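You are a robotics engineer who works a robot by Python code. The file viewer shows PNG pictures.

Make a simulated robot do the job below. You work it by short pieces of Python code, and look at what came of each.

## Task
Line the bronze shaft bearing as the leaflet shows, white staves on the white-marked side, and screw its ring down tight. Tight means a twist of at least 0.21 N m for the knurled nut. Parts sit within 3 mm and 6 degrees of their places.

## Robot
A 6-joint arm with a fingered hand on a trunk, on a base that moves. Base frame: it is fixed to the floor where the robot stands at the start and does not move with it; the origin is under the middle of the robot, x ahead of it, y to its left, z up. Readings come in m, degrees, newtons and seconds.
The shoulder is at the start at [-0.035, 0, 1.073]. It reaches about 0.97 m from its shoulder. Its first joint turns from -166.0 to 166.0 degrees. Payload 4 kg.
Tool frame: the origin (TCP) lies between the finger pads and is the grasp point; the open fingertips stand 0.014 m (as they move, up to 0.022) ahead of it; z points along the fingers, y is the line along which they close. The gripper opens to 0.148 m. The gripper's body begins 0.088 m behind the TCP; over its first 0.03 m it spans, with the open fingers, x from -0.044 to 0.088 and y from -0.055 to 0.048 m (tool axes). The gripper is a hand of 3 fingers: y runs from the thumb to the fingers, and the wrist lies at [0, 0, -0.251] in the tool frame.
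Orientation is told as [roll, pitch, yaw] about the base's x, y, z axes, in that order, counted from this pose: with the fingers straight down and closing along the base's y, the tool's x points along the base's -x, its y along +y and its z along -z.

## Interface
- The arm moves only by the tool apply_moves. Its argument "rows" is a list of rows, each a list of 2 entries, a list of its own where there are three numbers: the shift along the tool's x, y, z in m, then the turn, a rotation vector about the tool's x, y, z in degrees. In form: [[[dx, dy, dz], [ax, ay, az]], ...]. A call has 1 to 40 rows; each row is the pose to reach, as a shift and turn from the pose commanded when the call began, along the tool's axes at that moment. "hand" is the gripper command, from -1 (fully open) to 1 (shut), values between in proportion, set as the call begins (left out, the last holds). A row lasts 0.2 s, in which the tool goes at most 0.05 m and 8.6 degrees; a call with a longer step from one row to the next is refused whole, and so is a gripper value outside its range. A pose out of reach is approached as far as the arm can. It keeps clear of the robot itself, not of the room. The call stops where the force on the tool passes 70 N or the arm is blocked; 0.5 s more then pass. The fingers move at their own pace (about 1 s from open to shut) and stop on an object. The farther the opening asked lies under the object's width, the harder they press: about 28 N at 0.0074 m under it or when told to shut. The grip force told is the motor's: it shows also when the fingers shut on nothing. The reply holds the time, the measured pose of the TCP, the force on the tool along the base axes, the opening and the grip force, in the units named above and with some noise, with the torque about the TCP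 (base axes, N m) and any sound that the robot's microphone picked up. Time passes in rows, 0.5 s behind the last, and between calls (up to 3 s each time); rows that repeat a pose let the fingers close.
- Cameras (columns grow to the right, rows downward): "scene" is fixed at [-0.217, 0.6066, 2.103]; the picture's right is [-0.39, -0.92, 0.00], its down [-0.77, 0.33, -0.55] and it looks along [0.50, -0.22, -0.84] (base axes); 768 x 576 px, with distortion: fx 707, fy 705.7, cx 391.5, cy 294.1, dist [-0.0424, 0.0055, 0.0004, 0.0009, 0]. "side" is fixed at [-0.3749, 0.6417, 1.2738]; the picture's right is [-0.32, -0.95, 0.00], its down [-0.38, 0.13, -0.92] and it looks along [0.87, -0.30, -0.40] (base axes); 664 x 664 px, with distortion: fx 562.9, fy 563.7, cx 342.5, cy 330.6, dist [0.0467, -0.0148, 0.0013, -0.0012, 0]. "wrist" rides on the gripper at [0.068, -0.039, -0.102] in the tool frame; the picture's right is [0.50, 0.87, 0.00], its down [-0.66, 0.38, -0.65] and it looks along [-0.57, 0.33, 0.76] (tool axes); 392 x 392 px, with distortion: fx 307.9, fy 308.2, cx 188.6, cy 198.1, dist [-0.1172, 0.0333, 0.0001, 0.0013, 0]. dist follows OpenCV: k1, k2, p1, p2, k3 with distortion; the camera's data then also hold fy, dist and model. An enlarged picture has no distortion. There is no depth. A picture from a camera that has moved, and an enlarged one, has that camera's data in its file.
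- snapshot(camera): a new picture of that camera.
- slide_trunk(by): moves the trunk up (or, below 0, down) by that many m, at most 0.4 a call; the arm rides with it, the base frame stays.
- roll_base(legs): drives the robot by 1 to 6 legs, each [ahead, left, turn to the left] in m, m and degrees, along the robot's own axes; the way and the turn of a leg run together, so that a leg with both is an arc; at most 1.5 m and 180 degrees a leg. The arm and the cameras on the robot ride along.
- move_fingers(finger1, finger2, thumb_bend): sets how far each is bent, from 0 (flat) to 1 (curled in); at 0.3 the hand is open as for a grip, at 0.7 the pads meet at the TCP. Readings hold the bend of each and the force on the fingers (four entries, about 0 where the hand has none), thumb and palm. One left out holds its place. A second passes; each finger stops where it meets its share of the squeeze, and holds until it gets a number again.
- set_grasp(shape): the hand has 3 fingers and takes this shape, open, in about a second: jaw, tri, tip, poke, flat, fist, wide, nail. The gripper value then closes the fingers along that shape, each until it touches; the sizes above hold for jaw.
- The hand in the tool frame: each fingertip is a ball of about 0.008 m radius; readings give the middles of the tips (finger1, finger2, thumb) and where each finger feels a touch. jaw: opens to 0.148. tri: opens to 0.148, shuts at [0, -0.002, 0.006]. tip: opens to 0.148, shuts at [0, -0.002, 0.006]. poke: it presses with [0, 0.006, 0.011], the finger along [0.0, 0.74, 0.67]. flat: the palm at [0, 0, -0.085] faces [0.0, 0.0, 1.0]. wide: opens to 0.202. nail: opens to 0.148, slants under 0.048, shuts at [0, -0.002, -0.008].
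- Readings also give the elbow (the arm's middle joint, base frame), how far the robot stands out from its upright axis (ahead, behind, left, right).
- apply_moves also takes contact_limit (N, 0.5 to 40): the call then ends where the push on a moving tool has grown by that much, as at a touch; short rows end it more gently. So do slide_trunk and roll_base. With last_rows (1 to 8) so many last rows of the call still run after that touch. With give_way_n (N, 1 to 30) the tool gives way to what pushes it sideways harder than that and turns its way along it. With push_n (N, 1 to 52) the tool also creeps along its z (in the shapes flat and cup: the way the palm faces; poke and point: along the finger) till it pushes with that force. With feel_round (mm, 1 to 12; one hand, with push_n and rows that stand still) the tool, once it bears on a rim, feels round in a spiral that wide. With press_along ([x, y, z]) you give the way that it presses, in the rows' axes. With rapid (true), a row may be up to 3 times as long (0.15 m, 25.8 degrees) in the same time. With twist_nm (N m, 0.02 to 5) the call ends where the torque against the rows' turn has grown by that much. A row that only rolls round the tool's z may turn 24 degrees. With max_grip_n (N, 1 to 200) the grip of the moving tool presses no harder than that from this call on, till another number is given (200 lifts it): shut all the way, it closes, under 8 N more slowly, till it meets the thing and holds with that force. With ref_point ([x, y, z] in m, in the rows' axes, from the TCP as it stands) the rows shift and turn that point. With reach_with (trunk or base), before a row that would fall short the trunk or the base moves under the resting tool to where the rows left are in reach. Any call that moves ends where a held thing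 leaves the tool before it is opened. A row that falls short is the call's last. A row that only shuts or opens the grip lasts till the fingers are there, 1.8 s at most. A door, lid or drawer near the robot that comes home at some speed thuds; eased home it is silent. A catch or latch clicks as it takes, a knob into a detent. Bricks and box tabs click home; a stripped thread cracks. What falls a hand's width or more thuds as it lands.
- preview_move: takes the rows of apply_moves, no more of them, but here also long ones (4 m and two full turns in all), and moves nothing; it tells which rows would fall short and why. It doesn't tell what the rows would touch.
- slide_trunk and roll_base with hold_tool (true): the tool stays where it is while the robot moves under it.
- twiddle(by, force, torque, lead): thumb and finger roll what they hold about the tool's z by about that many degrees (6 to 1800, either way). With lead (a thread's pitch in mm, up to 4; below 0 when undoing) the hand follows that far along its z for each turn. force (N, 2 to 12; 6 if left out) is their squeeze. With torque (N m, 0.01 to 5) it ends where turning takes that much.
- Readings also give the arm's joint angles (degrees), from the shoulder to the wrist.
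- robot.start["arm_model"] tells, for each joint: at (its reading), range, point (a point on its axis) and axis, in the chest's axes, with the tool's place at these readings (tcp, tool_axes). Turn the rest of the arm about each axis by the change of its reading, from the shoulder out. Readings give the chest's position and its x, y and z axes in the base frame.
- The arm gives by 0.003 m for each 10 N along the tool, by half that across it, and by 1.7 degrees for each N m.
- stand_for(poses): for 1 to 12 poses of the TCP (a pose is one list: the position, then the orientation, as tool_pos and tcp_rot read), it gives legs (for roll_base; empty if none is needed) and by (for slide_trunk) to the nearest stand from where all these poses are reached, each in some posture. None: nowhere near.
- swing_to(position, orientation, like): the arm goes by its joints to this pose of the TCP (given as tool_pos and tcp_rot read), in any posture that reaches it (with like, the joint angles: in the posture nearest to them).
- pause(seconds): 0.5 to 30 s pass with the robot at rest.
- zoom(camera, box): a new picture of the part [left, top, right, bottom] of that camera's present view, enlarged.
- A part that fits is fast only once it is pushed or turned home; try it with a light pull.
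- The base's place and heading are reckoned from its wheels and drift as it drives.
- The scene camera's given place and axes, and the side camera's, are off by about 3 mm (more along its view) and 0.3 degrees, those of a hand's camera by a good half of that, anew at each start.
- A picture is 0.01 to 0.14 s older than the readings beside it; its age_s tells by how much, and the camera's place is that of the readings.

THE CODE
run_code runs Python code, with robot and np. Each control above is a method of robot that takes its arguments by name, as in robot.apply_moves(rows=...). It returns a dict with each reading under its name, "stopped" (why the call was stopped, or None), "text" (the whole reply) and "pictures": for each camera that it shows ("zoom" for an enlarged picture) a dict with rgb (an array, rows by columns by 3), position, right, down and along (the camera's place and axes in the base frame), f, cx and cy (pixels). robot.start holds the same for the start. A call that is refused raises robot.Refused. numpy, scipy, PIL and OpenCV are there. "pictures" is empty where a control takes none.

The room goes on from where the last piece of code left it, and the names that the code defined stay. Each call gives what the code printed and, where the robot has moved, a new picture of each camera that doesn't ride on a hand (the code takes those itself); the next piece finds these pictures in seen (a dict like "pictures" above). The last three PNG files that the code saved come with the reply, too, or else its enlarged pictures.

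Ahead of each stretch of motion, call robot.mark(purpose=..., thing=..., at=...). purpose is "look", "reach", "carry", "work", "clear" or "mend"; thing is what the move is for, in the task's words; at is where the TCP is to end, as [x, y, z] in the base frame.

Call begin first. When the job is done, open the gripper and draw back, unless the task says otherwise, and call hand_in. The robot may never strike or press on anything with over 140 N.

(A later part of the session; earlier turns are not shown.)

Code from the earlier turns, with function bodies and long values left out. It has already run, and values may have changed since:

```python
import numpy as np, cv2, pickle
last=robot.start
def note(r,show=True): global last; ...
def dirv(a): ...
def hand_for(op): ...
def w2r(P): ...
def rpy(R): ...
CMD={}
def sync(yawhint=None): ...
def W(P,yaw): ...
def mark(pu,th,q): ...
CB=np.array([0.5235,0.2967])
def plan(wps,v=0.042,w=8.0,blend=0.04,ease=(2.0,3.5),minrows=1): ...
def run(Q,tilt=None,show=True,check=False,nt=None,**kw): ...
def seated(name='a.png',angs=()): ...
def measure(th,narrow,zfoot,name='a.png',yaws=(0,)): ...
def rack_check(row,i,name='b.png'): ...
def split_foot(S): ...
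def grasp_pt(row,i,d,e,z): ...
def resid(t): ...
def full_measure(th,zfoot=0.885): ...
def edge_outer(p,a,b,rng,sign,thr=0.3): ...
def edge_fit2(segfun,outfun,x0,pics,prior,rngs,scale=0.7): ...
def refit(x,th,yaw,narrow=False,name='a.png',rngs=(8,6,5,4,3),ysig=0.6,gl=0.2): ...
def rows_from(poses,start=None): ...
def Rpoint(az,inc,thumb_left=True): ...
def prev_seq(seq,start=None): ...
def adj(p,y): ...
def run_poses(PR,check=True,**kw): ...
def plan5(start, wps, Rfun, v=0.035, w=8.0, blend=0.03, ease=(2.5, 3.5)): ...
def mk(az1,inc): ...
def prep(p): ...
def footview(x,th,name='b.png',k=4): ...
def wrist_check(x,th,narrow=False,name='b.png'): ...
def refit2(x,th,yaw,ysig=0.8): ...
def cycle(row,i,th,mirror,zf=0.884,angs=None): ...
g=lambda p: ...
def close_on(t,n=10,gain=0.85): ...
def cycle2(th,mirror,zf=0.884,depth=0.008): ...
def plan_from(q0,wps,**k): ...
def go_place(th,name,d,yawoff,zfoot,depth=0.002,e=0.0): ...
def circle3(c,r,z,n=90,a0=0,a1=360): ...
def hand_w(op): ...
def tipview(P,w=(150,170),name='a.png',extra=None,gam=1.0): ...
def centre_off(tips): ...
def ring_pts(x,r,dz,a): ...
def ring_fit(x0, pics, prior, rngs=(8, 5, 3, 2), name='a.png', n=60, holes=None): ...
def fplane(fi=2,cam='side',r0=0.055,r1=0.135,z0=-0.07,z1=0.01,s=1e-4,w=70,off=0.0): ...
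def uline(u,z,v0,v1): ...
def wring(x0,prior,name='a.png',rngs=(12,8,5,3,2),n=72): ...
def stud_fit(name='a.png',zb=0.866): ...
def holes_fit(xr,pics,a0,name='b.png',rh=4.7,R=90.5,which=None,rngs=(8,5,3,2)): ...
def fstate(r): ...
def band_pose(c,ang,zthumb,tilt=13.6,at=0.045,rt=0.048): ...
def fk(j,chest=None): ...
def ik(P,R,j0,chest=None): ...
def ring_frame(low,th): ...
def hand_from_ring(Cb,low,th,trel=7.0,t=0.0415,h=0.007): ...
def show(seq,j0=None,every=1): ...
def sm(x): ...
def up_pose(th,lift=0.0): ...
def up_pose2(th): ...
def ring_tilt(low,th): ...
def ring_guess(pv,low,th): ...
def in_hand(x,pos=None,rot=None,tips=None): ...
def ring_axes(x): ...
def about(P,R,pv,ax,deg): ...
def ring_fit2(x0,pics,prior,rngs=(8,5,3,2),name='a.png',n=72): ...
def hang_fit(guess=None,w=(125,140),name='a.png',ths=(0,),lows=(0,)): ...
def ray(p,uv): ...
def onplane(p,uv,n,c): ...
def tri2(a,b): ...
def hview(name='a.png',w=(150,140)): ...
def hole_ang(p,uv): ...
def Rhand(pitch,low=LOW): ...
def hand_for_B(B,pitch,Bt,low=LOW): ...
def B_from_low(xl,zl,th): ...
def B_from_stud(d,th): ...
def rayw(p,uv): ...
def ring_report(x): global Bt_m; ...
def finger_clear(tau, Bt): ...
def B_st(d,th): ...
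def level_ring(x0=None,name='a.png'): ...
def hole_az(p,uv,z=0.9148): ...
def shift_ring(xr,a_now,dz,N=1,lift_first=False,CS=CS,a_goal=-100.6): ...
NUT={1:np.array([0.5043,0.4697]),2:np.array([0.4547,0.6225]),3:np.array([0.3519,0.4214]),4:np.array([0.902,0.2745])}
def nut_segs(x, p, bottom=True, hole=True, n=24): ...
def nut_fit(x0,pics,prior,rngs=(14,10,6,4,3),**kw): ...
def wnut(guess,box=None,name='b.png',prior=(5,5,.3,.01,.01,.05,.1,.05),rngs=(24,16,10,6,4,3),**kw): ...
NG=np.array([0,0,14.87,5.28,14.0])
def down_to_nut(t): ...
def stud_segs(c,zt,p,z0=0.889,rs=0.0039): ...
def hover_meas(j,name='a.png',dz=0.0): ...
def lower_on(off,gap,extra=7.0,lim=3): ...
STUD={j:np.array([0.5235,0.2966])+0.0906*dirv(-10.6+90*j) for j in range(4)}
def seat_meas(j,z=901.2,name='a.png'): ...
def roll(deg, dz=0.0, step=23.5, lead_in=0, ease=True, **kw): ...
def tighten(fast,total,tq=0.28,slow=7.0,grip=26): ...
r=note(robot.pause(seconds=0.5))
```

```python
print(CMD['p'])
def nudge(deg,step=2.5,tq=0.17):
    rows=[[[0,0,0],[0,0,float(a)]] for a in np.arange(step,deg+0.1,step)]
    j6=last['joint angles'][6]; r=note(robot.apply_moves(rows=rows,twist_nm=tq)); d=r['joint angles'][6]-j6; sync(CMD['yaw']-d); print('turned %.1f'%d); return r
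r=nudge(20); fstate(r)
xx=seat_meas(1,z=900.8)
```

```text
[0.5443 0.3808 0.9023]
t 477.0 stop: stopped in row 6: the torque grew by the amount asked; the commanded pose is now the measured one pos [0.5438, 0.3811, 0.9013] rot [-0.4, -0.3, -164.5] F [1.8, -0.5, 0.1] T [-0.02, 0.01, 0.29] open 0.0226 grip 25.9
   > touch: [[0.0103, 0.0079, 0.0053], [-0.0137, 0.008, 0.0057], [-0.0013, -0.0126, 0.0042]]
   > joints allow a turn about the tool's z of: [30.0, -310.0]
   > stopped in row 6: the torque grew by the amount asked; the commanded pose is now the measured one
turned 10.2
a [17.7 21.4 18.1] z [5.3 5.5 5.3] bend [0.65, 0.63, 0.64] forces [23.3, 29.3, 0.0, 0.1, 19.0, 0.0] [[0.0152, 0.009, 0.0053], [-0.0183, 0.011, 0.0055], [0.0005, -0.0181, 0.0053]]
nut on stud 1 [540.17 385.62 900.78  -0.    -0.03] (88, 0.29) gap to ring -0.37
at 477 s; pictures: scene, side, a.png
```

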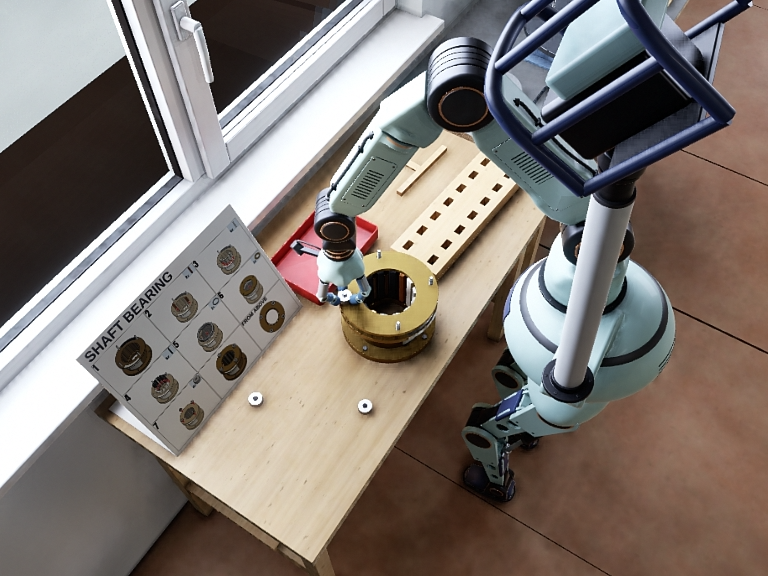

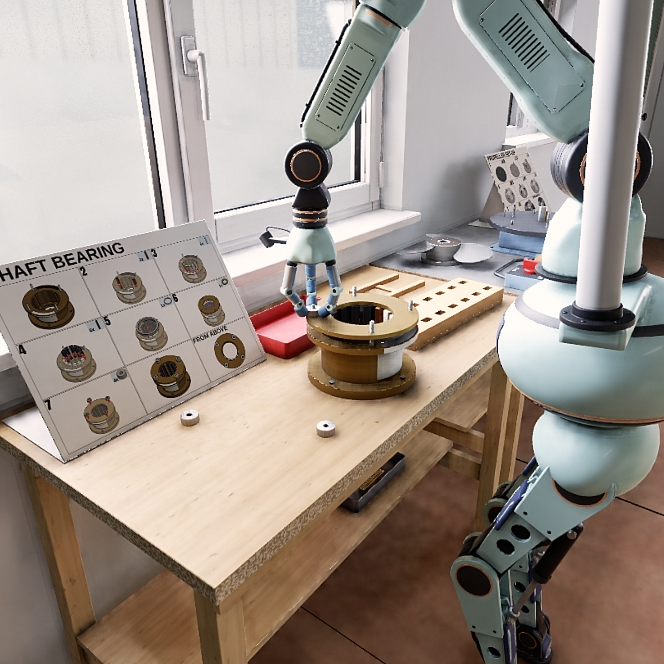

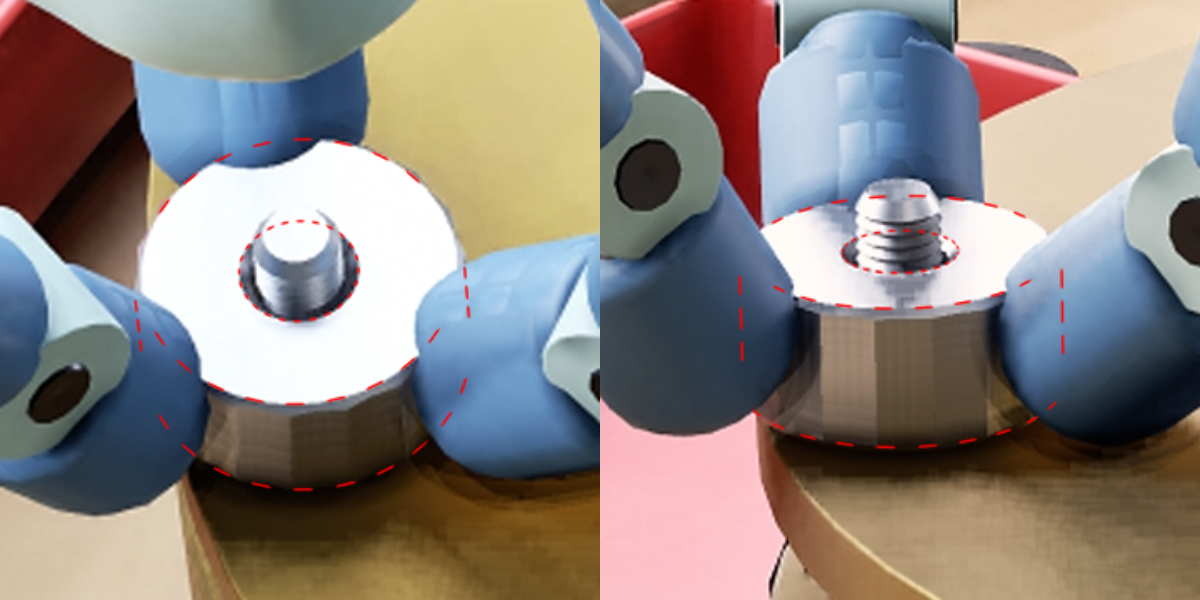

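```python
def fly(Q,check=True,**kw):
    p,R,y0=CMD['p'],CMD['R'],CMD['yaw']
    rows=[[list(map(float,R.T@(np.array(q[:3])-p))),[0,0,float(y0-q[3])]] for q in Q]
    if check:
        t=robot.preview_move(rows=rows)['text'].split('\n')[0]
        if 'every row' not in t: raise RuntimeError(t)
    r=note(robot.apply_moves(rows=rows,**kw)); sync(Q[-1][3] if not r['stopped'] else None); return r
GC=np.array([-0.3,-1.2]); ZT=1.6
q0=np.r_[CMD['p'],CMD['yaw']]; Y3=-40
qn=W(np.r_[NUT[3]+np.array([-0.004,0.003]),0.803],Y3)
Q=plan([q0+np.array([0,0,0.042,5]),np.r_[qn[:2],0.935,Y3-25],qn],w=14,blend=[0.015,0.04],ease=(2.0,3.5)); Q=np.vstack([q0,Q]); print(len(Q)); print(np.round(Q,3))
mark('reach','knurled nut',W(np.r_[NUT[3],0.777],Y3))
r=fly(Q,hand=hand_for(0.048),max_grip_n=12); fstate(r); print(rpy(CMD['R']),CMD['yaw'])
xx,t=wnut(np.r_[NUT[3]*1e3+np.array([-4,3]),775.3,NG])
x,pics=level_ring(np.r_[524.3,296.6,887.2,0,0,103.2,57.85,7.8],'a.png')
```

```text
15
[[   0.545    0.381    0.902 -165.177]
 [   0.545    0.381    0.906 -164.64 ]
 [   0.544    0.381    0.933 -161.402]
 [   0.52     0.386    0.943 -147.964]
 [   0.492    0.391    0.941 -134.152]
 [   0.464    0.397    0.94  -120.34 ]
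 [   0.436    0.402    0.939 -106.528]
 [   0.408    0.408    0.938  -92.716]
 [   0.381    0.413    0.935  -78.904]
 [   0.358    0.417    0.92   -65.092]
 [   0.352    0.418    0.881  -54.867]
 [   0.352    0.418    0.839  -47.143]
 [   0.352    0.418    0.815  -42.634]
 [   0.352    0.418    0.804  -40.643]
 [   0.352    0.418    0.803  -40.3  ]]
Traceback (most recent call last):
  File "code204", line 13, in <module>
    r=fly(Q,hand=hand_for(0.048),max_grip_n=12); fstate(r); print(rpy(CMD['R']),CMD['yaw'])
  File "code204", line 7, in fly
    r=note(robot.apply_moves(rows=rows,**kw)); sync(Q[-1][3] if not r['stopped'] else None); return r
           ~~~~~~~~~~~~~~~~~^^^^^^^^^^^^^^^^
Refused: row 4 steps farther than a row can; nothing moved
at 477 s; pictures: scene, side
```

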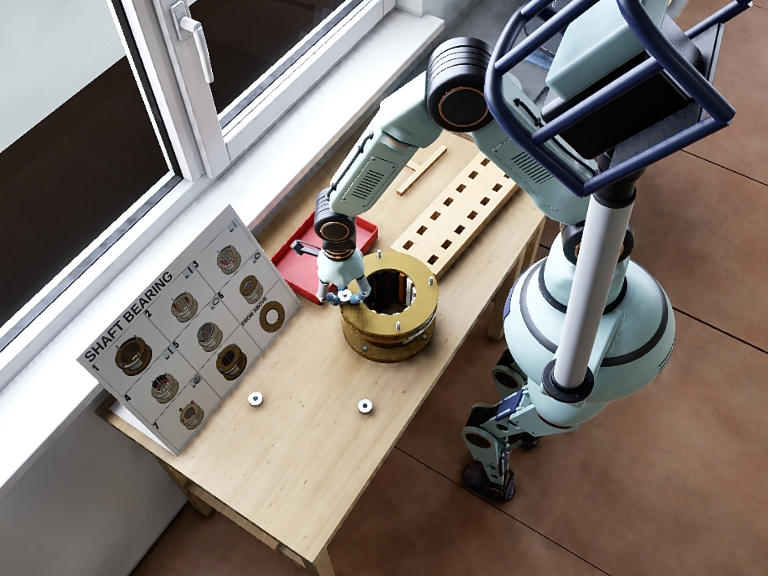

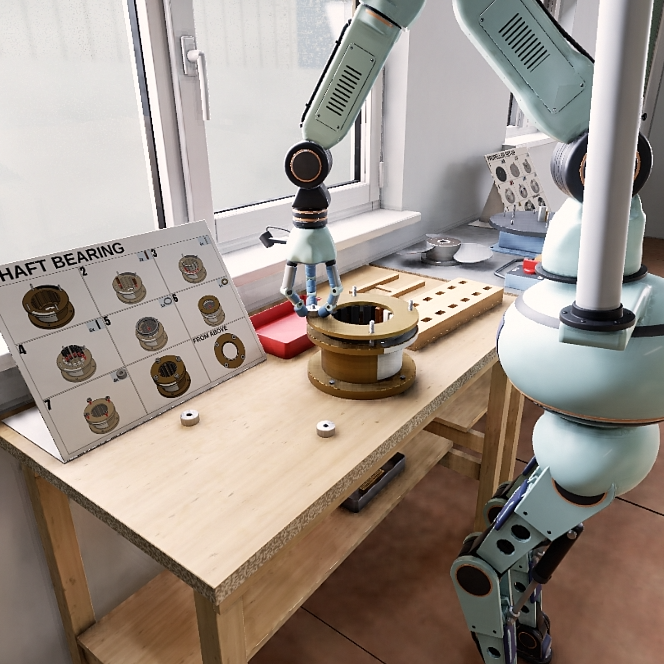

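```python
Q=plan([q0+np.array([0,0,0.042,7]),np.r_[qn[:2],0.935,Y3-32],qn],w=8.2,blend=[0.015,0.04],ease=(1.6,3.0)); Q=np.vstack([q0,Q]); print(len(Q)); print(np.round(Q[:6],3))
mark('reach','knurled nut',W(np.r_[NUT[3],0.777],Y3))
r=run(Q,hand=hand_for(0.048),max_grip_n=12,check=True,nt=(3,len(Q))); fstate(r); print(rpy(CMD['R']),CMD['yaw'])
xx,t=wnut(np.r_[NUT[3]*1e3+np.array([-4,3]),775.3,NG])
x,pics=level_ring(np.r_[524.3,296.6,887.2,0,0,103.2,57.85,7.8],'a.png')
```

```text
20
[[   0.545    0.381    0.902 -165.177]
 [   0.545    0.381    0.908 -164.147]
 [   0.542    0.382    0.939 -157.764]
 [   0.526    0.385    0.943 -150.003]
 [   0.509    0.388    0.942 -142.241]
 [   0.492    0.392    0.941 -134.479]]
t 482.3 stop: None pos [0.3526, 0.4186, 0.8029] rot [-0.2, -0.1, -40.3] F [-0.3, -0.7, -0.2] T [0.0, 0.0, 0.0] open 0.0487 grip 0.1
   > joints allow a turn about the tool's z of: [120.0, -220.0]
a [32.5 32.9 31.8] z [5.9 6.  5.8] bend [0.57, 0.57, 0.57] forces [0.1, 0.0, 0.1, 0.0, 0.1, 0.0] [[0.0277, 0.017, 0.0059], [-0.0286, 0.0162, 0.006], [-0.0001, -0.0318, 0.0058]]
[  0.    0.  -40.3] -40.3
wrist nut [347.39 424.49 775.04   0.    -0.  ] (56, 0.17) in tool [ 0.19 -0.42 27.96]
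ring [522.43 297.55 888.08  -0.69   0.2 ] (267, 0.23)
at 482 s; pictures: scene, side, b.png, a.png
```

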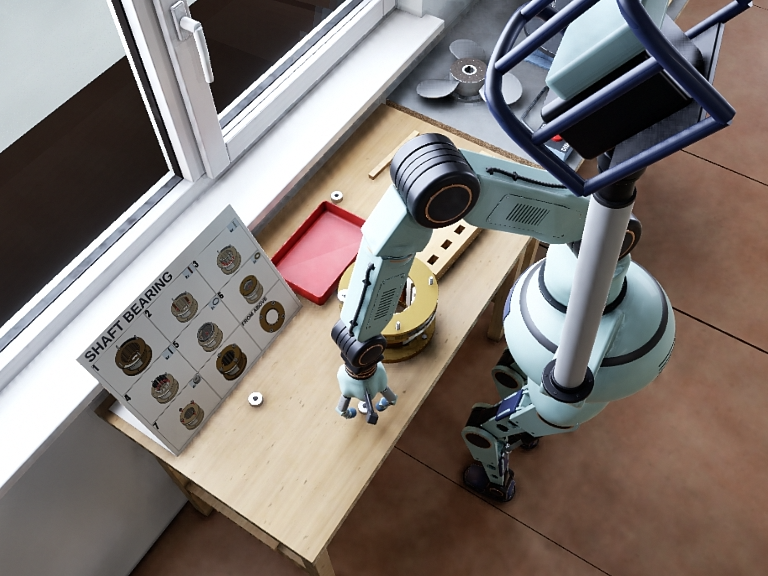

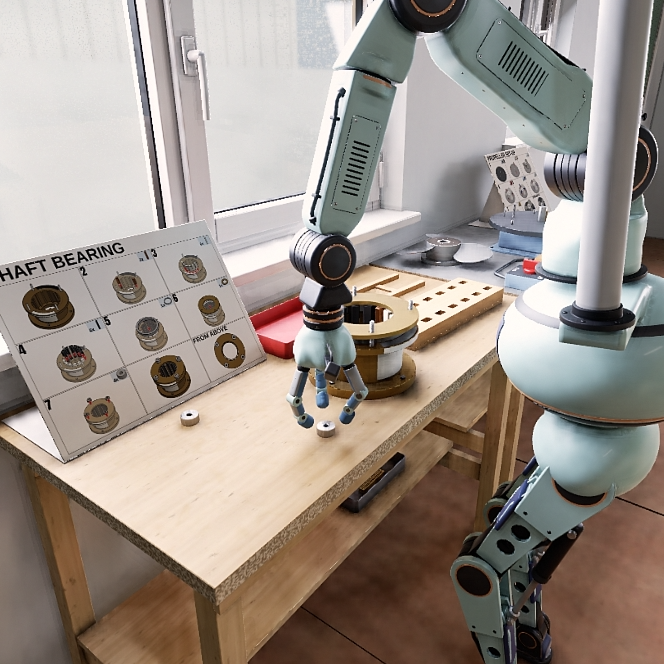

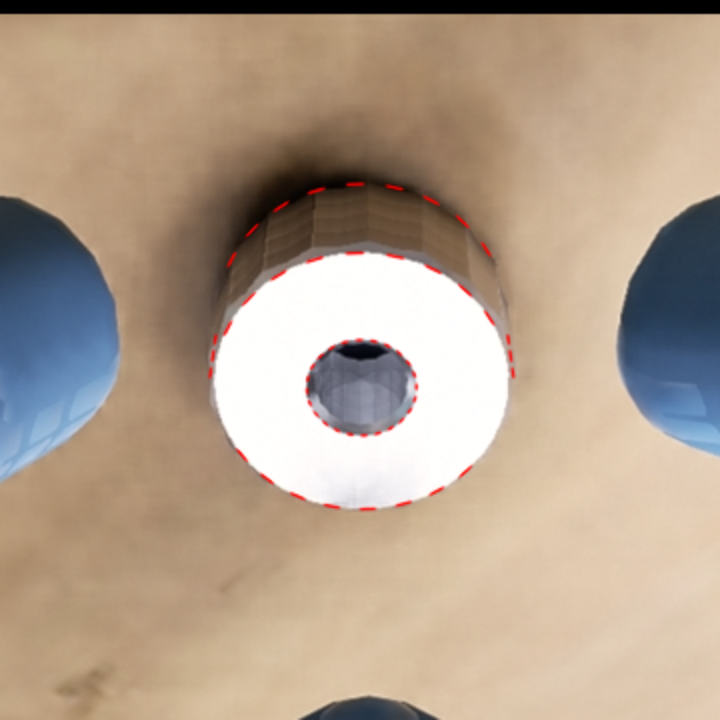

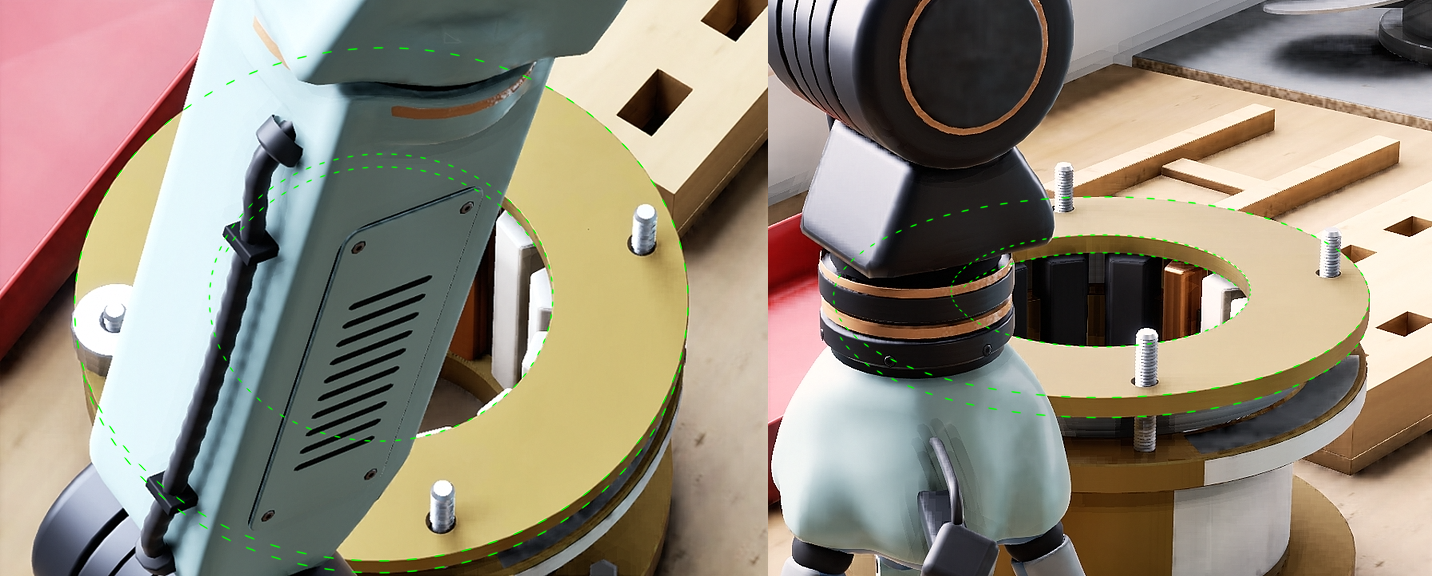

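```python
def pick(t):
    Q=down_to_nut(t); r=run(Q)
    assert abs(r['wrist_force'][2])<3 and not r['stopped']
    r=run(np.array([Q[-1]]),hand=1.0,max_grip_n=12); fstate(r); assert 0.020<r['opening']<0.030
    return r
pick(t)
q0=np.r_[CMD['p'],CMD['yaw']]; YS=88; qh=W(np.r_[STUD[3]+np.array([0.0,0.001]),0.930],YS)
Q=plan([np.r_[q0[:2],0.952,q0[3]+36],qh+np.array([0,0,0.022,-5]),qh],w=8.2,blend=[0.04,0.025],ease=(2.0,3.5)); print(len(Q)); print(np.round(np.c_[Q,np.linalg.norm(Q[:,:2]-w2r(np.r_[CB,0])[:2],axis=1)],3))
mark('carry','knurled nut',W(np.r_[STUD[3],0.907],YS))
r=run(np.vstack([Q,Q[-1:]]),check=True); fstate(r); print(r['joint angles'])
xx,bot=hover_meas(3)
```

```text
t 483.6 stop: None pos [0.3518, 0.4189, 0.777] rot [-0.2, 0.0, -40.3] F [0.0, 0.3, 1.0] T [-0.03, -0.01, 0.01] open 0.0487 grip 0.1
   > joints allow a turn about the tool's z of: [120.0, -230.0]
t 485.1 stop: None pos [0.3517, 0.4188, 0.777] rot [-0.2, 0.0, -40.3] F [0.3, -0.6, 0.3] T [-0.02, -0.03, 0.01] open 0.0261 grip 8.0
   > mean force: [-0.03, -0.16, 0.12]
   > touch: [[0.0102, 0.0056, 0.006], [-0.0125, 0.0078, 0.0059], [-0.0014, -0.0147, 0.0054]]
   > joints allow a turn about the tool's z of: [120.0, -230.0]
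a [18.1 20.7 21.4] z [5.5 5.5 4.9] bend [0.65, 0.63, 0.62] forces [5.0, 5.4, 0.0, 0.0, 4.7, 0.0] [[0.0162, 0.008, 0.0055], [-0.0177, 0.0108, 0.0055], [0.0004, -0.0214, 0.0049]]
19
[[  0.352   0.419   0.78  -39.409   0.218]
 [  0.352   0.419   0.806 -34.239   0.218]
 [  0.352   0.419   0.846 -26.047   0.218]
 [  0.352   0.419   0.886 -17.856   0.218]
 [  0.353   0.418   0.924  -9.664   0.217]
 [  0.36    0.408   0.945  -1.473   0.205]
 [  0.372   0.391   0.952   6.719   0.185]
 [  0.387   0.371   0.952  14.91    0.162]
 [  0.402   0.351   0.952  23.102   0.139]
 [  0.417   0.33    0.952  31.294   0.118]
 [  0.432   0.309   0.952  39.485   0.098]
 [  0.446   0.289   0.952  47.677   0.081]
 [  0.461   0.268   0.952  55.868   0.069]
 [  0.476   0.248   0.952  64.06    0.066]
 [  0.491   0.227   0.952  72.251   0.072]
 [  0.505   0.208   0.949  80.443   0.084]
 [  0.51    0.201   0.94   85.224   0.09 ]
 [  0.51    0.201   0.931  87.336   0.09 ]
 [  0.51    0.201   0.93   87.7     0.09 ]]
t 489.6 stop: None pos [0.5114, 0.2023, 0.9297] rot [0.0, 0.1, 87.9] F [-0.5, -0.4, -0.7] T [0.0, -0.01, -0.02] open 0.0255 grip 12.3
   > touch: [[0.0107, 0.0073, 0.0057], [-0.0128, 0.0077, 0.0053], [-0.002, -0.0143, 0.0053]]
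   > joints allow a turn about the tool's z of: [0.0, 0.0]
a [17.4 20.9 20.2] z [5.9 5.1 5.2] bend [0.65, 0.63, 0.63] forces [9.7, 12.2, 0.0, 0.0, 9.4, 0.1] [[0.0155, 0.008, 0.0059], [-0.018, 0.0107, 0.0051], [-0.0002, -0.0202, 0.0052]]
[-15.7, 12.3, 0.0, 146.8, -5.3, 16.0, -119.0]
nut top [509.81 211.37 928.68  -0.9    0.54] (93, 0.29) bottom [509.67 211.15 914.68] stud [506.83 207.55] offset [2.84 3.61]
at 490 s; pictures: scene, side, a.png
```

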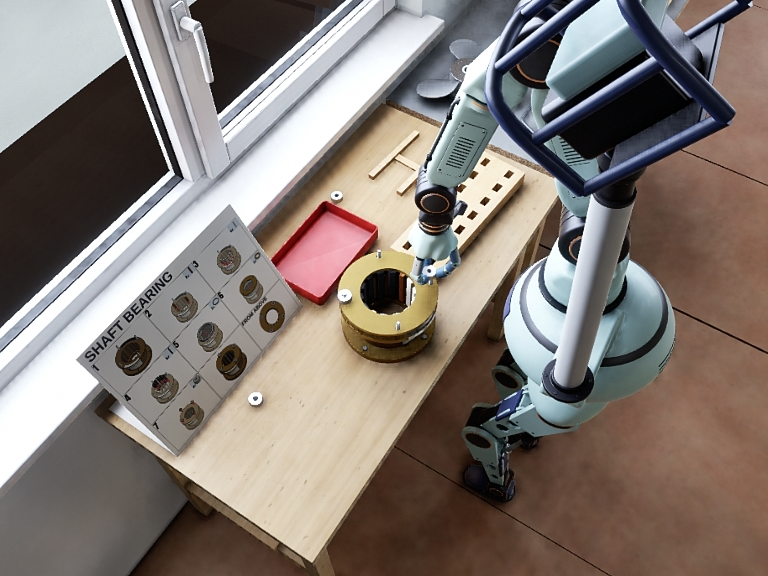

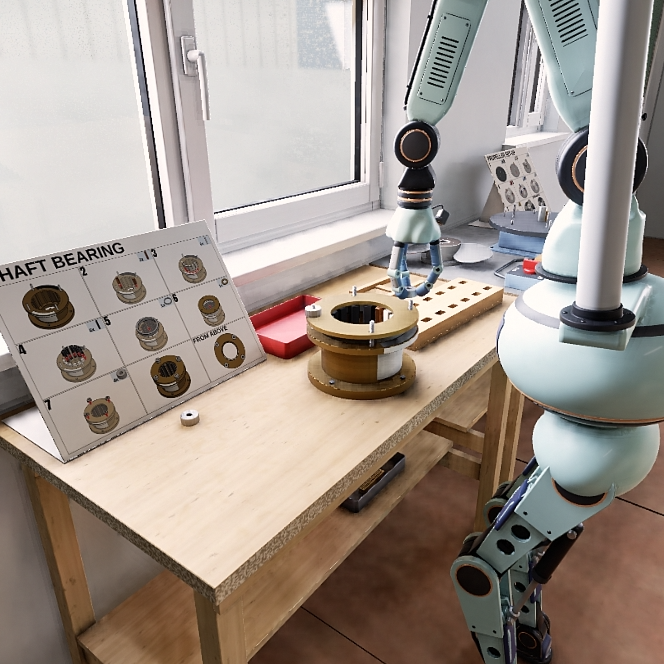

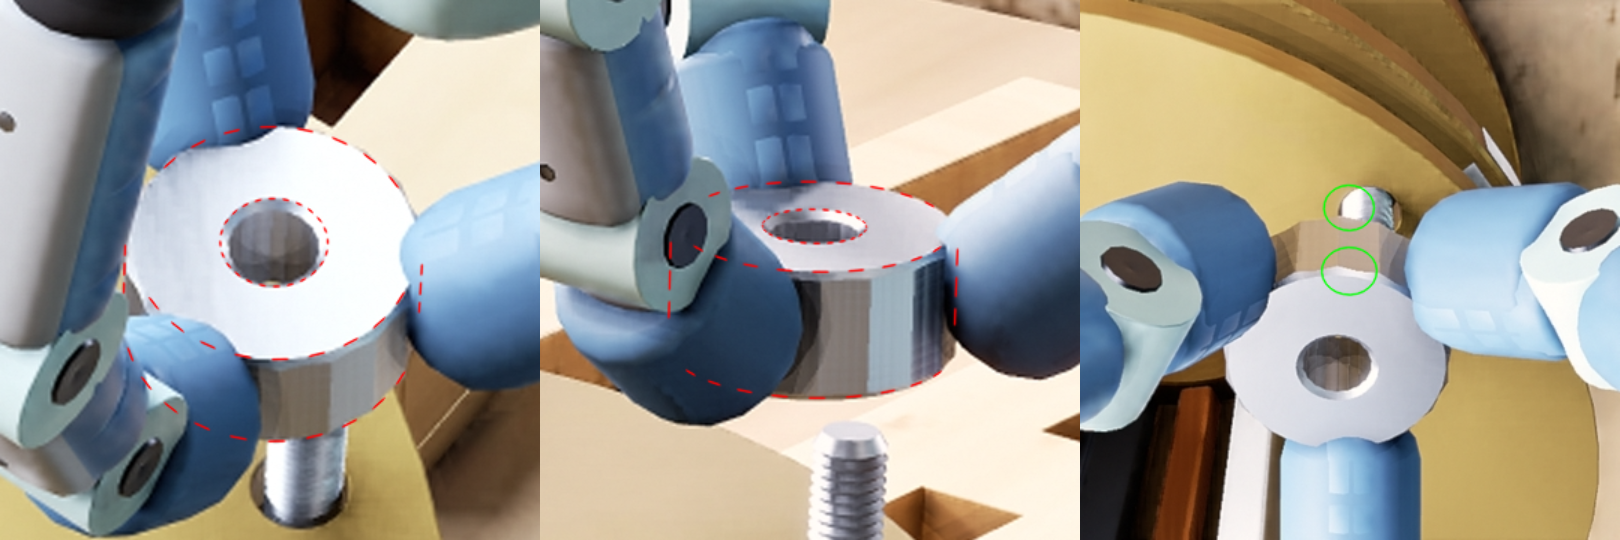

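```python
mark('carry','knurled nut',W(np.r_[STUD[3],0.907],YS))
r=note(robot.slide_trunk(by=-0.08,hold_tool=True)); sync(); fstate(r); print(r['joint angles'],CMD['p'],rpy(CMD['R']),r['chest position'])
xx,bot=hover_meas(3)
```

```text
t 490.1 stop: None pos [0.5114, 0.2024, 0.9297] rot [0.0, 0.0, 87.7] F [-0.1, -0.5, -0.9] T [-0.02, 0.01, -0.04] open 0.0255 grip 12.1
   > touch: [[0.0103, 0.0068, 0.0055], [-0.0136, 0.0084, 0.0048], [-0.0018, -0.0151, 0.005]]
   > out of reach, approached as far as the arm can: row 1
a [17.4 20.9 20.2] z [5.9 5.1 5.2] bend [0.65, 0.63, 0.63] forces [9.7, 12.1, 0.0, 0.0, 9.5, 0.0] [[0.0155, 0.008, 0.0059], [-0.018, 0.0107, 0.0051], [-0.0002, -0.0202, 0.0052]]
[-15.7, 12.3, 0.0, 146.8, -5.3, 16.0, -119.0] [0.5114 0.2026 0.9297] [ 0.1581  0.2174 87.7135] [0.3224, -0.0392, 1.1592]
nut top [509.82 211.47 928.79  -0.93   0.46] (93, 0.27) bottom [509.71 211.24 914.79] stud [506.83 207.55] offset [2.87 3.7 ]
at 490 s; pictures: scene, side, a.png
```

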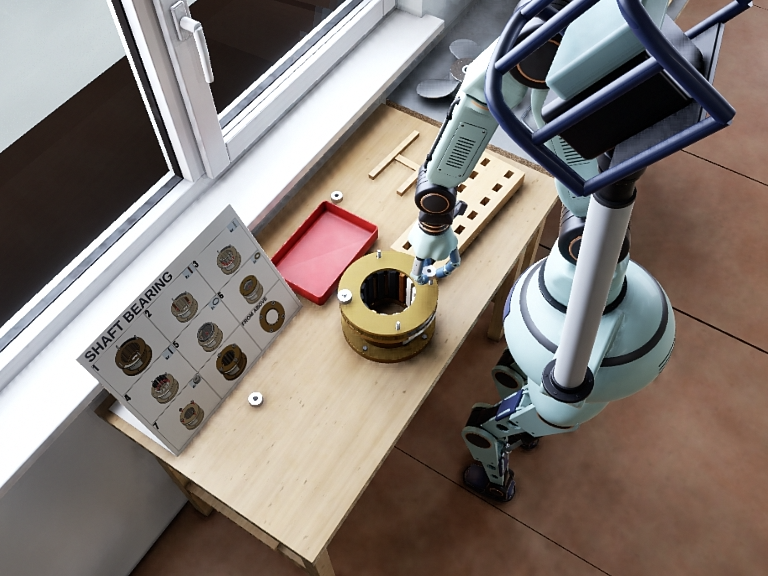

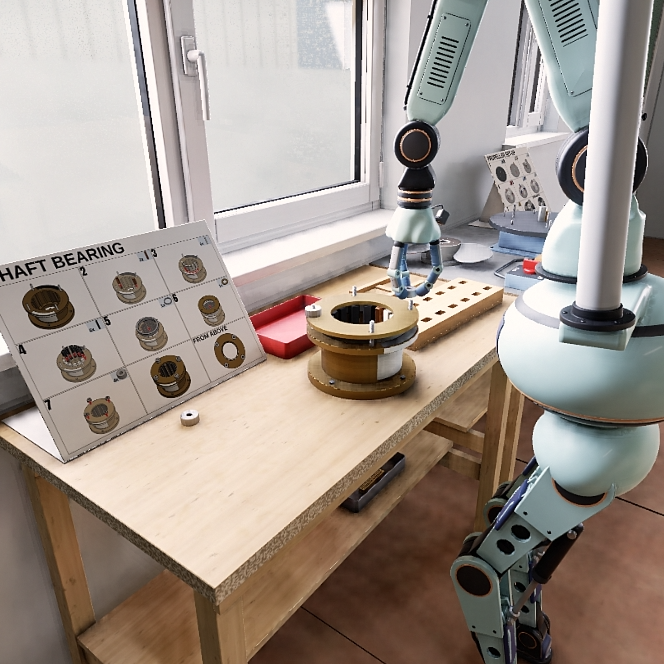

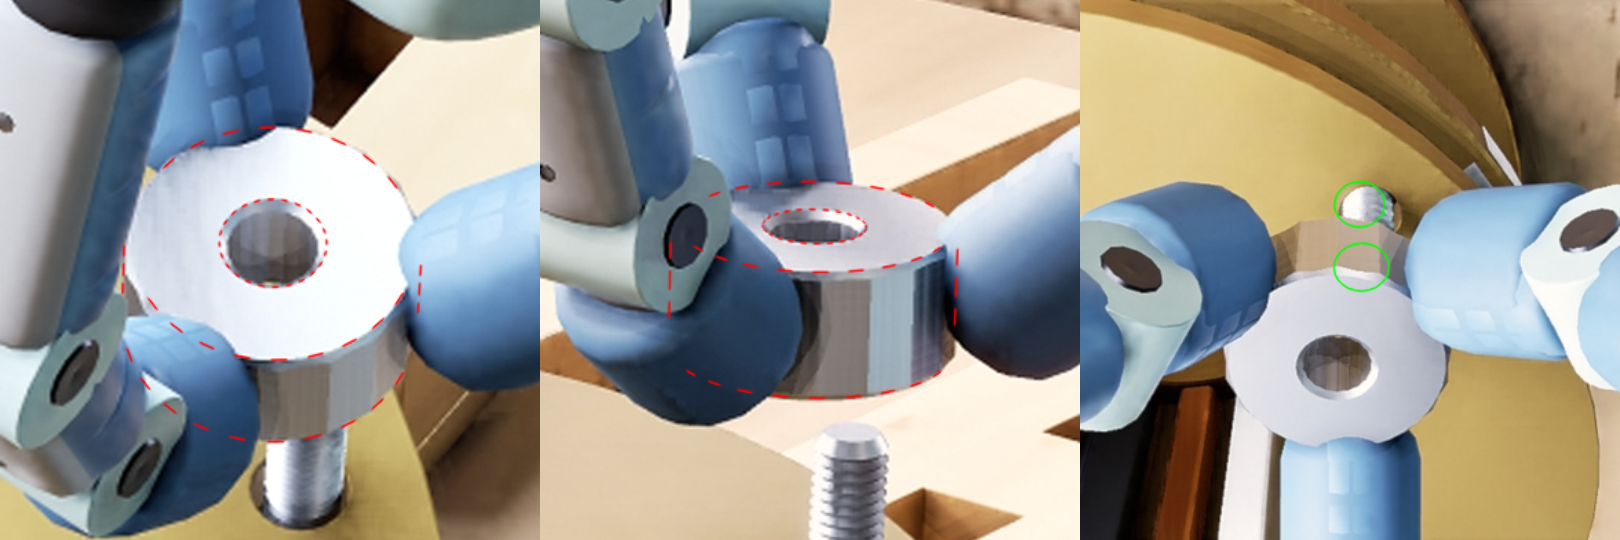

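```python
q0=np.r_[CMD['p'],CMD['yaw']]; q1=q0+np.r_[0.006*dirv(55),0.002,0]
r=run(np.array([q1]))
r=note(robot.slide_trunk(by=-0.08,hold_tool=True)); sync(); fstate(r); print(r['joint angles'],CMD['p'],rpy(CMD['R']),r['chest position'])
xx,bot=hover_meas(3)
```

```text
t 490.7 stop: None pos [0.5143, 0.2062, 0.9311] rot [0.1, 0.0, 87.7] F [0.1, -0.5, -0.2] T [-0.02, 0.04, 0.02] open 0.0252 grip 12.0
   > touch: [[0.0096, 0.007, 0.005], [-0.0142, 0.0082, 0.0045], [-0.0022, -0.0142, 0.0047]]
   > joints allow a turn about the tool's z of: [290.0, -50.0]
t 492.6 stop: None pos [0.5138, 0.2077, 0.932] rot [0.0, 0.0, 87.7] F [0.8, 0.3, -1.0] T [-0.01, 0.04, 0.03] open 0.0252 grip 12.1
   > touch: [[0.0093, 0.0067, 0.0058], [-0.0142, 0.008, 0.0057], [-0.0015, -0.0149, 0.0049]]
a [17.4 20.9 20.2] z [5.9 5.1 5.2] bend [0.65, 0.63, 0.63] forces [9.7, 12.0, 0.0, 0.0, 9.6, 0.0] [[0.0155, 0.008, 0.0059], [-0.018, 0.0107, 0.0051], [-0.0002, -0.0202, 0.0052]]
[-15.7, -4.1, 0.0, 138.7, -4.5, 36.2, -120.6] [0.5147 0.2076 0.9317] [-0.0168 -0.0042 87.7094] [0.3048, -0.0539, 1.0763]
nut top [512.93 216.51 931.69  -0.95   0.53] (93, 0.26) bottom [512.8  216.28 917.69] stud [506.83 207.55] offset [5.97 8.74]
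at 493 s; pictures: scene, side, a.png
```

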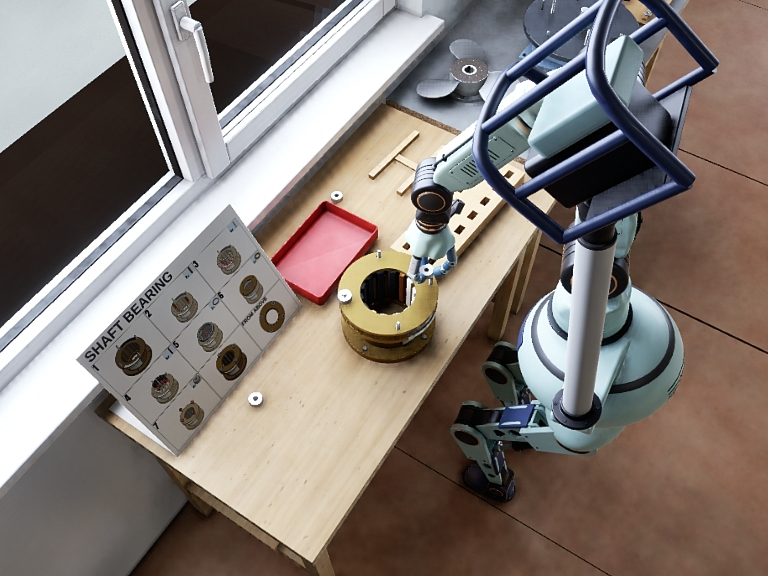

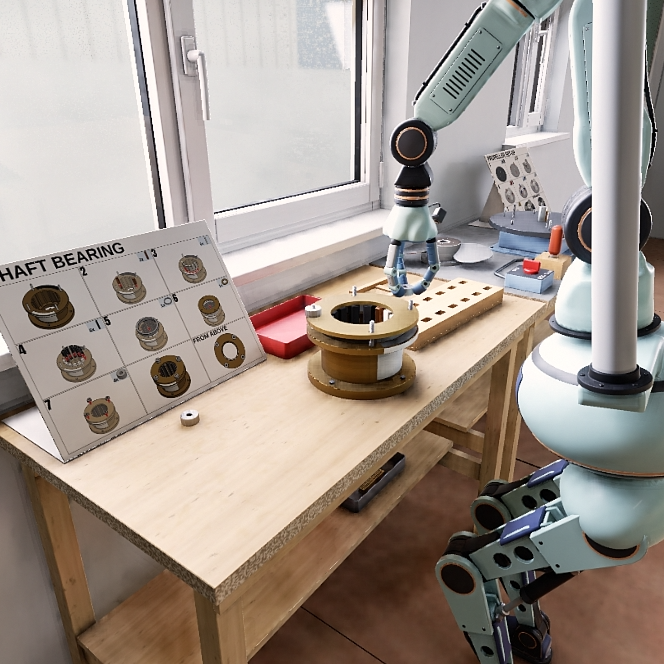

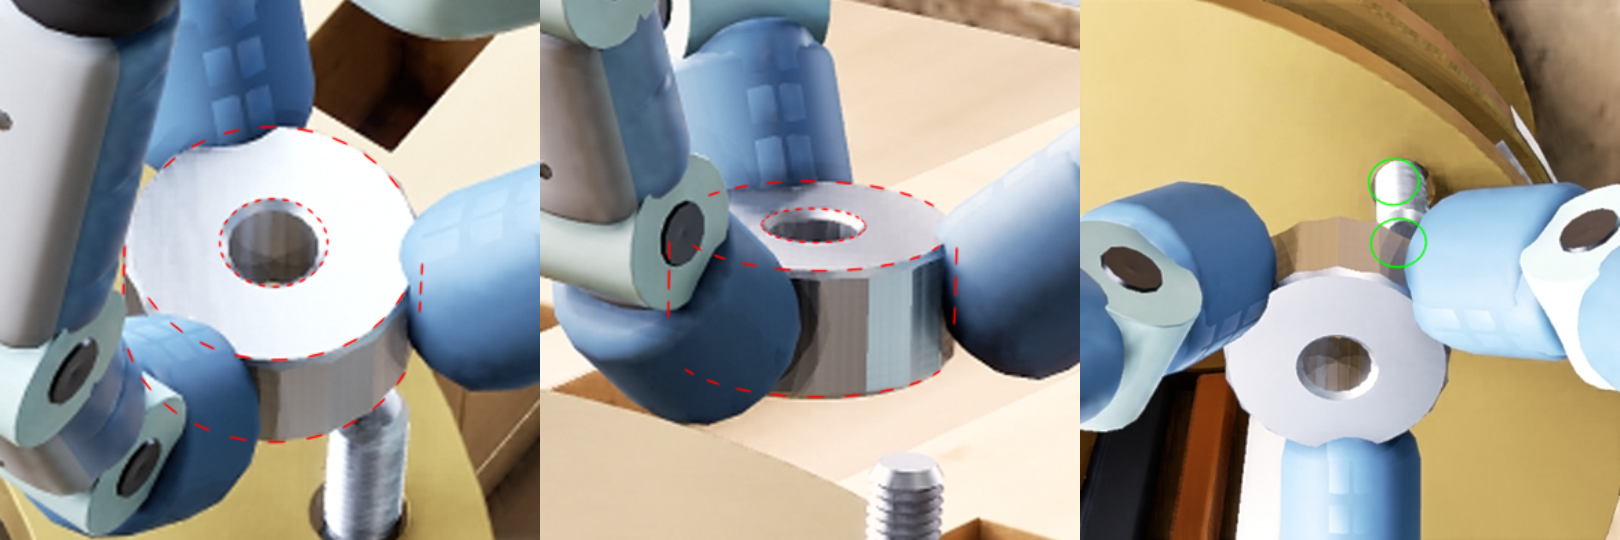

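```python
def lower_on(off,zb,extra=1.5):
    q0=np.r_[CMD['p'],CMD['yaw']]; d=-np.array(off)/1e3; gap=zb-907; tot=zb-892.2+extra
    zs=[gap*0.2,gap*0.5,gap*0.75,gap]+list(np.linspace(gap,tot-4,5)[1:])+list(np.linspace(tot-4,tot,5)[1:])
    return np.array([q0+np.r_[d*(0.55,0.95,1)[min(i,2)],-z/1e3,0] for i,z in enumerate(zs)])
z_h=CMD['p'][2]; Q=lower_on(bot[:2]-STUD[3]*1e3,bot[2])
r=run(Q,contact_limit=3,check=True); fstate(r); print('sunk',(z_h-CMD['p'][2])*1e3,'expected',bot[2]-892.2,r['joint angles'])
xx,bot=hover_meas(3)
```

```text
t 495.3 stop: stopped in row 11: the force on the tool changed by as much as was asked; the commanded pose now lies on the row's line, as far along as the tool got pos [0.5091, 0.1993, 0.9077] rot [0.1, 0.0, 87.7] F [0.1, 0.2, -3.0] T [0.02, 0.03, -0.01] open 0.025 grip 12.1
   > touch: [[0.0103, 0.0071, 0.006], [-0.0133, 0.0095, 0.0062], [-0.0011, -0.0145, 0.0048]]
   > joints allow a turn about the tool's z of: [290.0, -50.0]
   > stopped in row 11: the force on the tool changed by as much as was asked; the commanded pose now lies on the row's line, as far along as the tool got
a [18.3 22.2 20.2] z [5.8 6.  5.2] bend [0.65, 0.63, 0.63] forces [9.2, 11.6, 0.0, 0.0, 8.7, 0.0] [[0.0155, 0.0097, 0.0058], [-0.0188, 0.0119, 0.006], [-0.0002, -0.0202, 0.0052]]
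sunk 24.122363669747404 expected 25.49007109274646 [-15.4, -1.7, 0.0, 141.9, -5.1, 30.6, -120.3]
nut top [506.62 207.56 906.13   0.16  -0.11] (97, 0.25) bottom [506.64 207.6  892.13] stud [506.83 207.55] offset [-0.19  0.05]
at 495 s; pictures: scene, side, a.png
```

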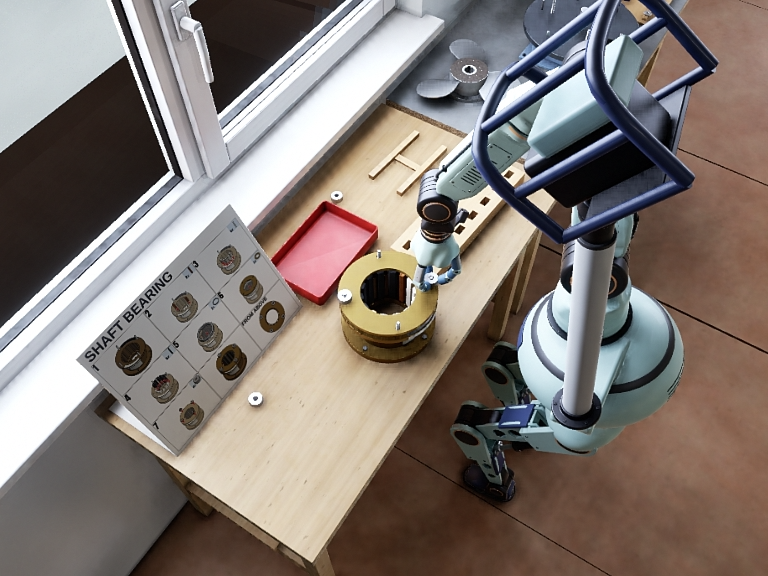

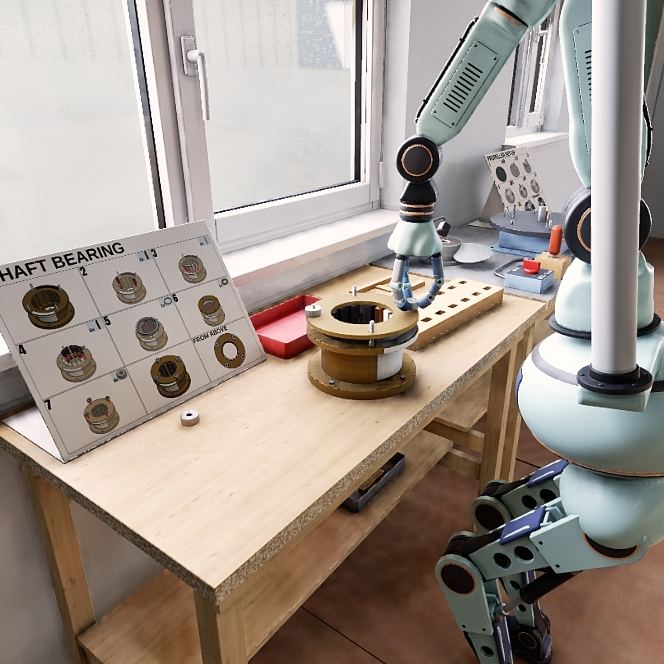

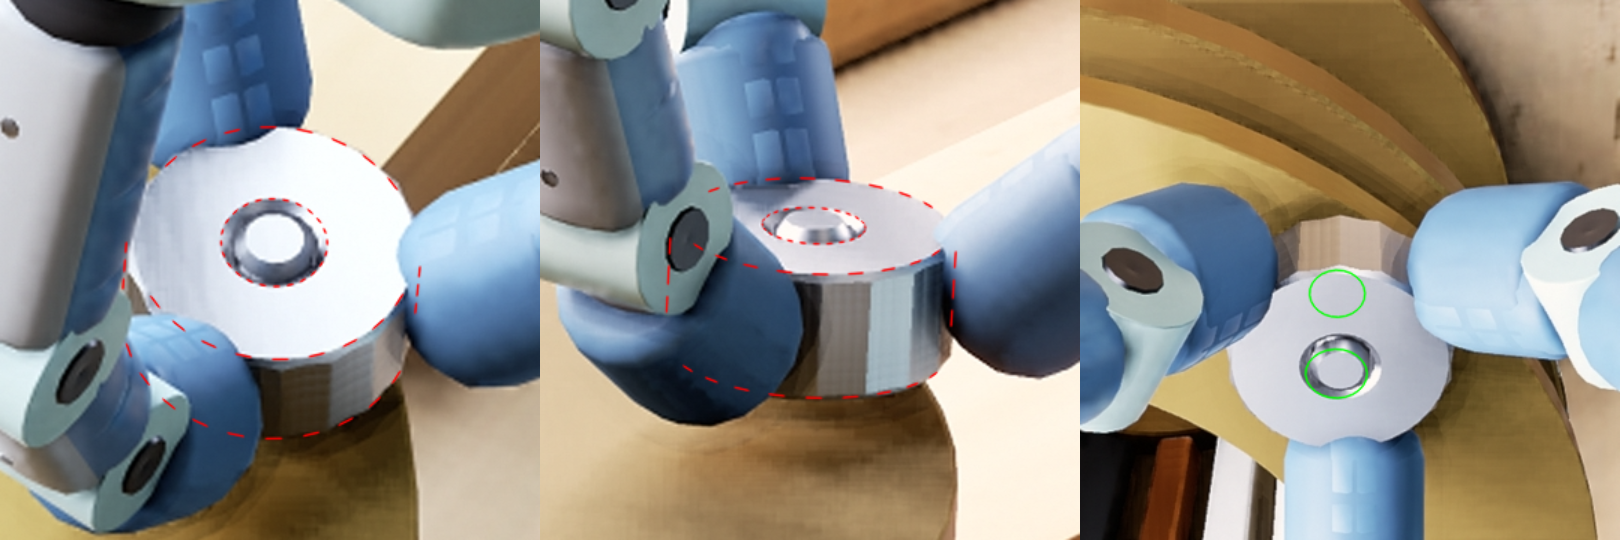

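```python
def stroke(deg,follow=0.9,tq=0.15,grip=14,lead_in=1):
    return roll(deg,dz=follow*0.00125*deg/360,lead_in=lead_in,hand=1.0,max_grip_n=grip,twist_nm=tq)
def back(to=-164):
    return roll(to-last['joint angles'][6],lead_in=1,hand=hand_for(0.038))
mark('work','knurled nut',CMD['p']-np.array([0,0,0.005]))
r=stroke(166-last['joint angles'][6],lead_in=0); print(r['joint angles'][6],CMD['p'])
xx=seat_meas(3,z=904)
if not r['stopped']:
    r=back(); r=stroke(330); print(r['joint angles'][6],CMD['p'],r['finger forces'])
    xx=seat_meas(3,z=903)
```

```text
t 498.4 stop: None pos [0.5107, 0.198, 0.9066] rot [-0.4, 0.0, 161.2] F [5.0, 1.5, -3.9] T [0.04, -0.03, 0.02] open 0.0249 grip 14.0
   > touch: [[0.0098, 0.0078, 0.005], [-0.0135, 0.0067, 0.0061], [-0.0017, -0.0138, 0.0053]]
   > joints allow a turn about the tool's z of: [0.0, -340.0]
165.9 [0.509  0.1989 0.9069]
nut on stud 3 [506.6  207.56 905.14   0.09   0.07] (97, 0.18) gap to ring 3.99
t 503.1 stop: None pos [0.5089, 0.1986, 0.9059] rot [0.0, -0.2, 131.4] F [0.3, -0.1, -0.1] T [0.0, -0.01, -0.02] open 0.0396 grip 0.1
   > joints allow a turn about the tool's z of: [330.0, -10.0]
t 507.3 stop: None pos [0.5108, 0.2001, 0.9044] rot [-0.1, 0.0, 161.2] F [6.2, -0.6, -0.2] T [0.05, -0.01, 0.05] open 0.0264 grip 13.9
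   > touch: [[0.0101, 0.0058, 0.0057], [-0.0136, 0.0076, 0.0043], [-0.0006, -0.0157, 0.0046]]
   > joints allow a turn about the tool's z of: [0.0, -340.0]
166.3 [0.5086 0.1986 0.9056] [12.9, 13.5, 0.1, 0.0, 11.9, 0.0]
nut on stud 3 [506.6  207.54 904.05   0.08   0.16] (99, 0.22) gap to ring 2.90
at 507 s; pictures: scene, side, a.png
```

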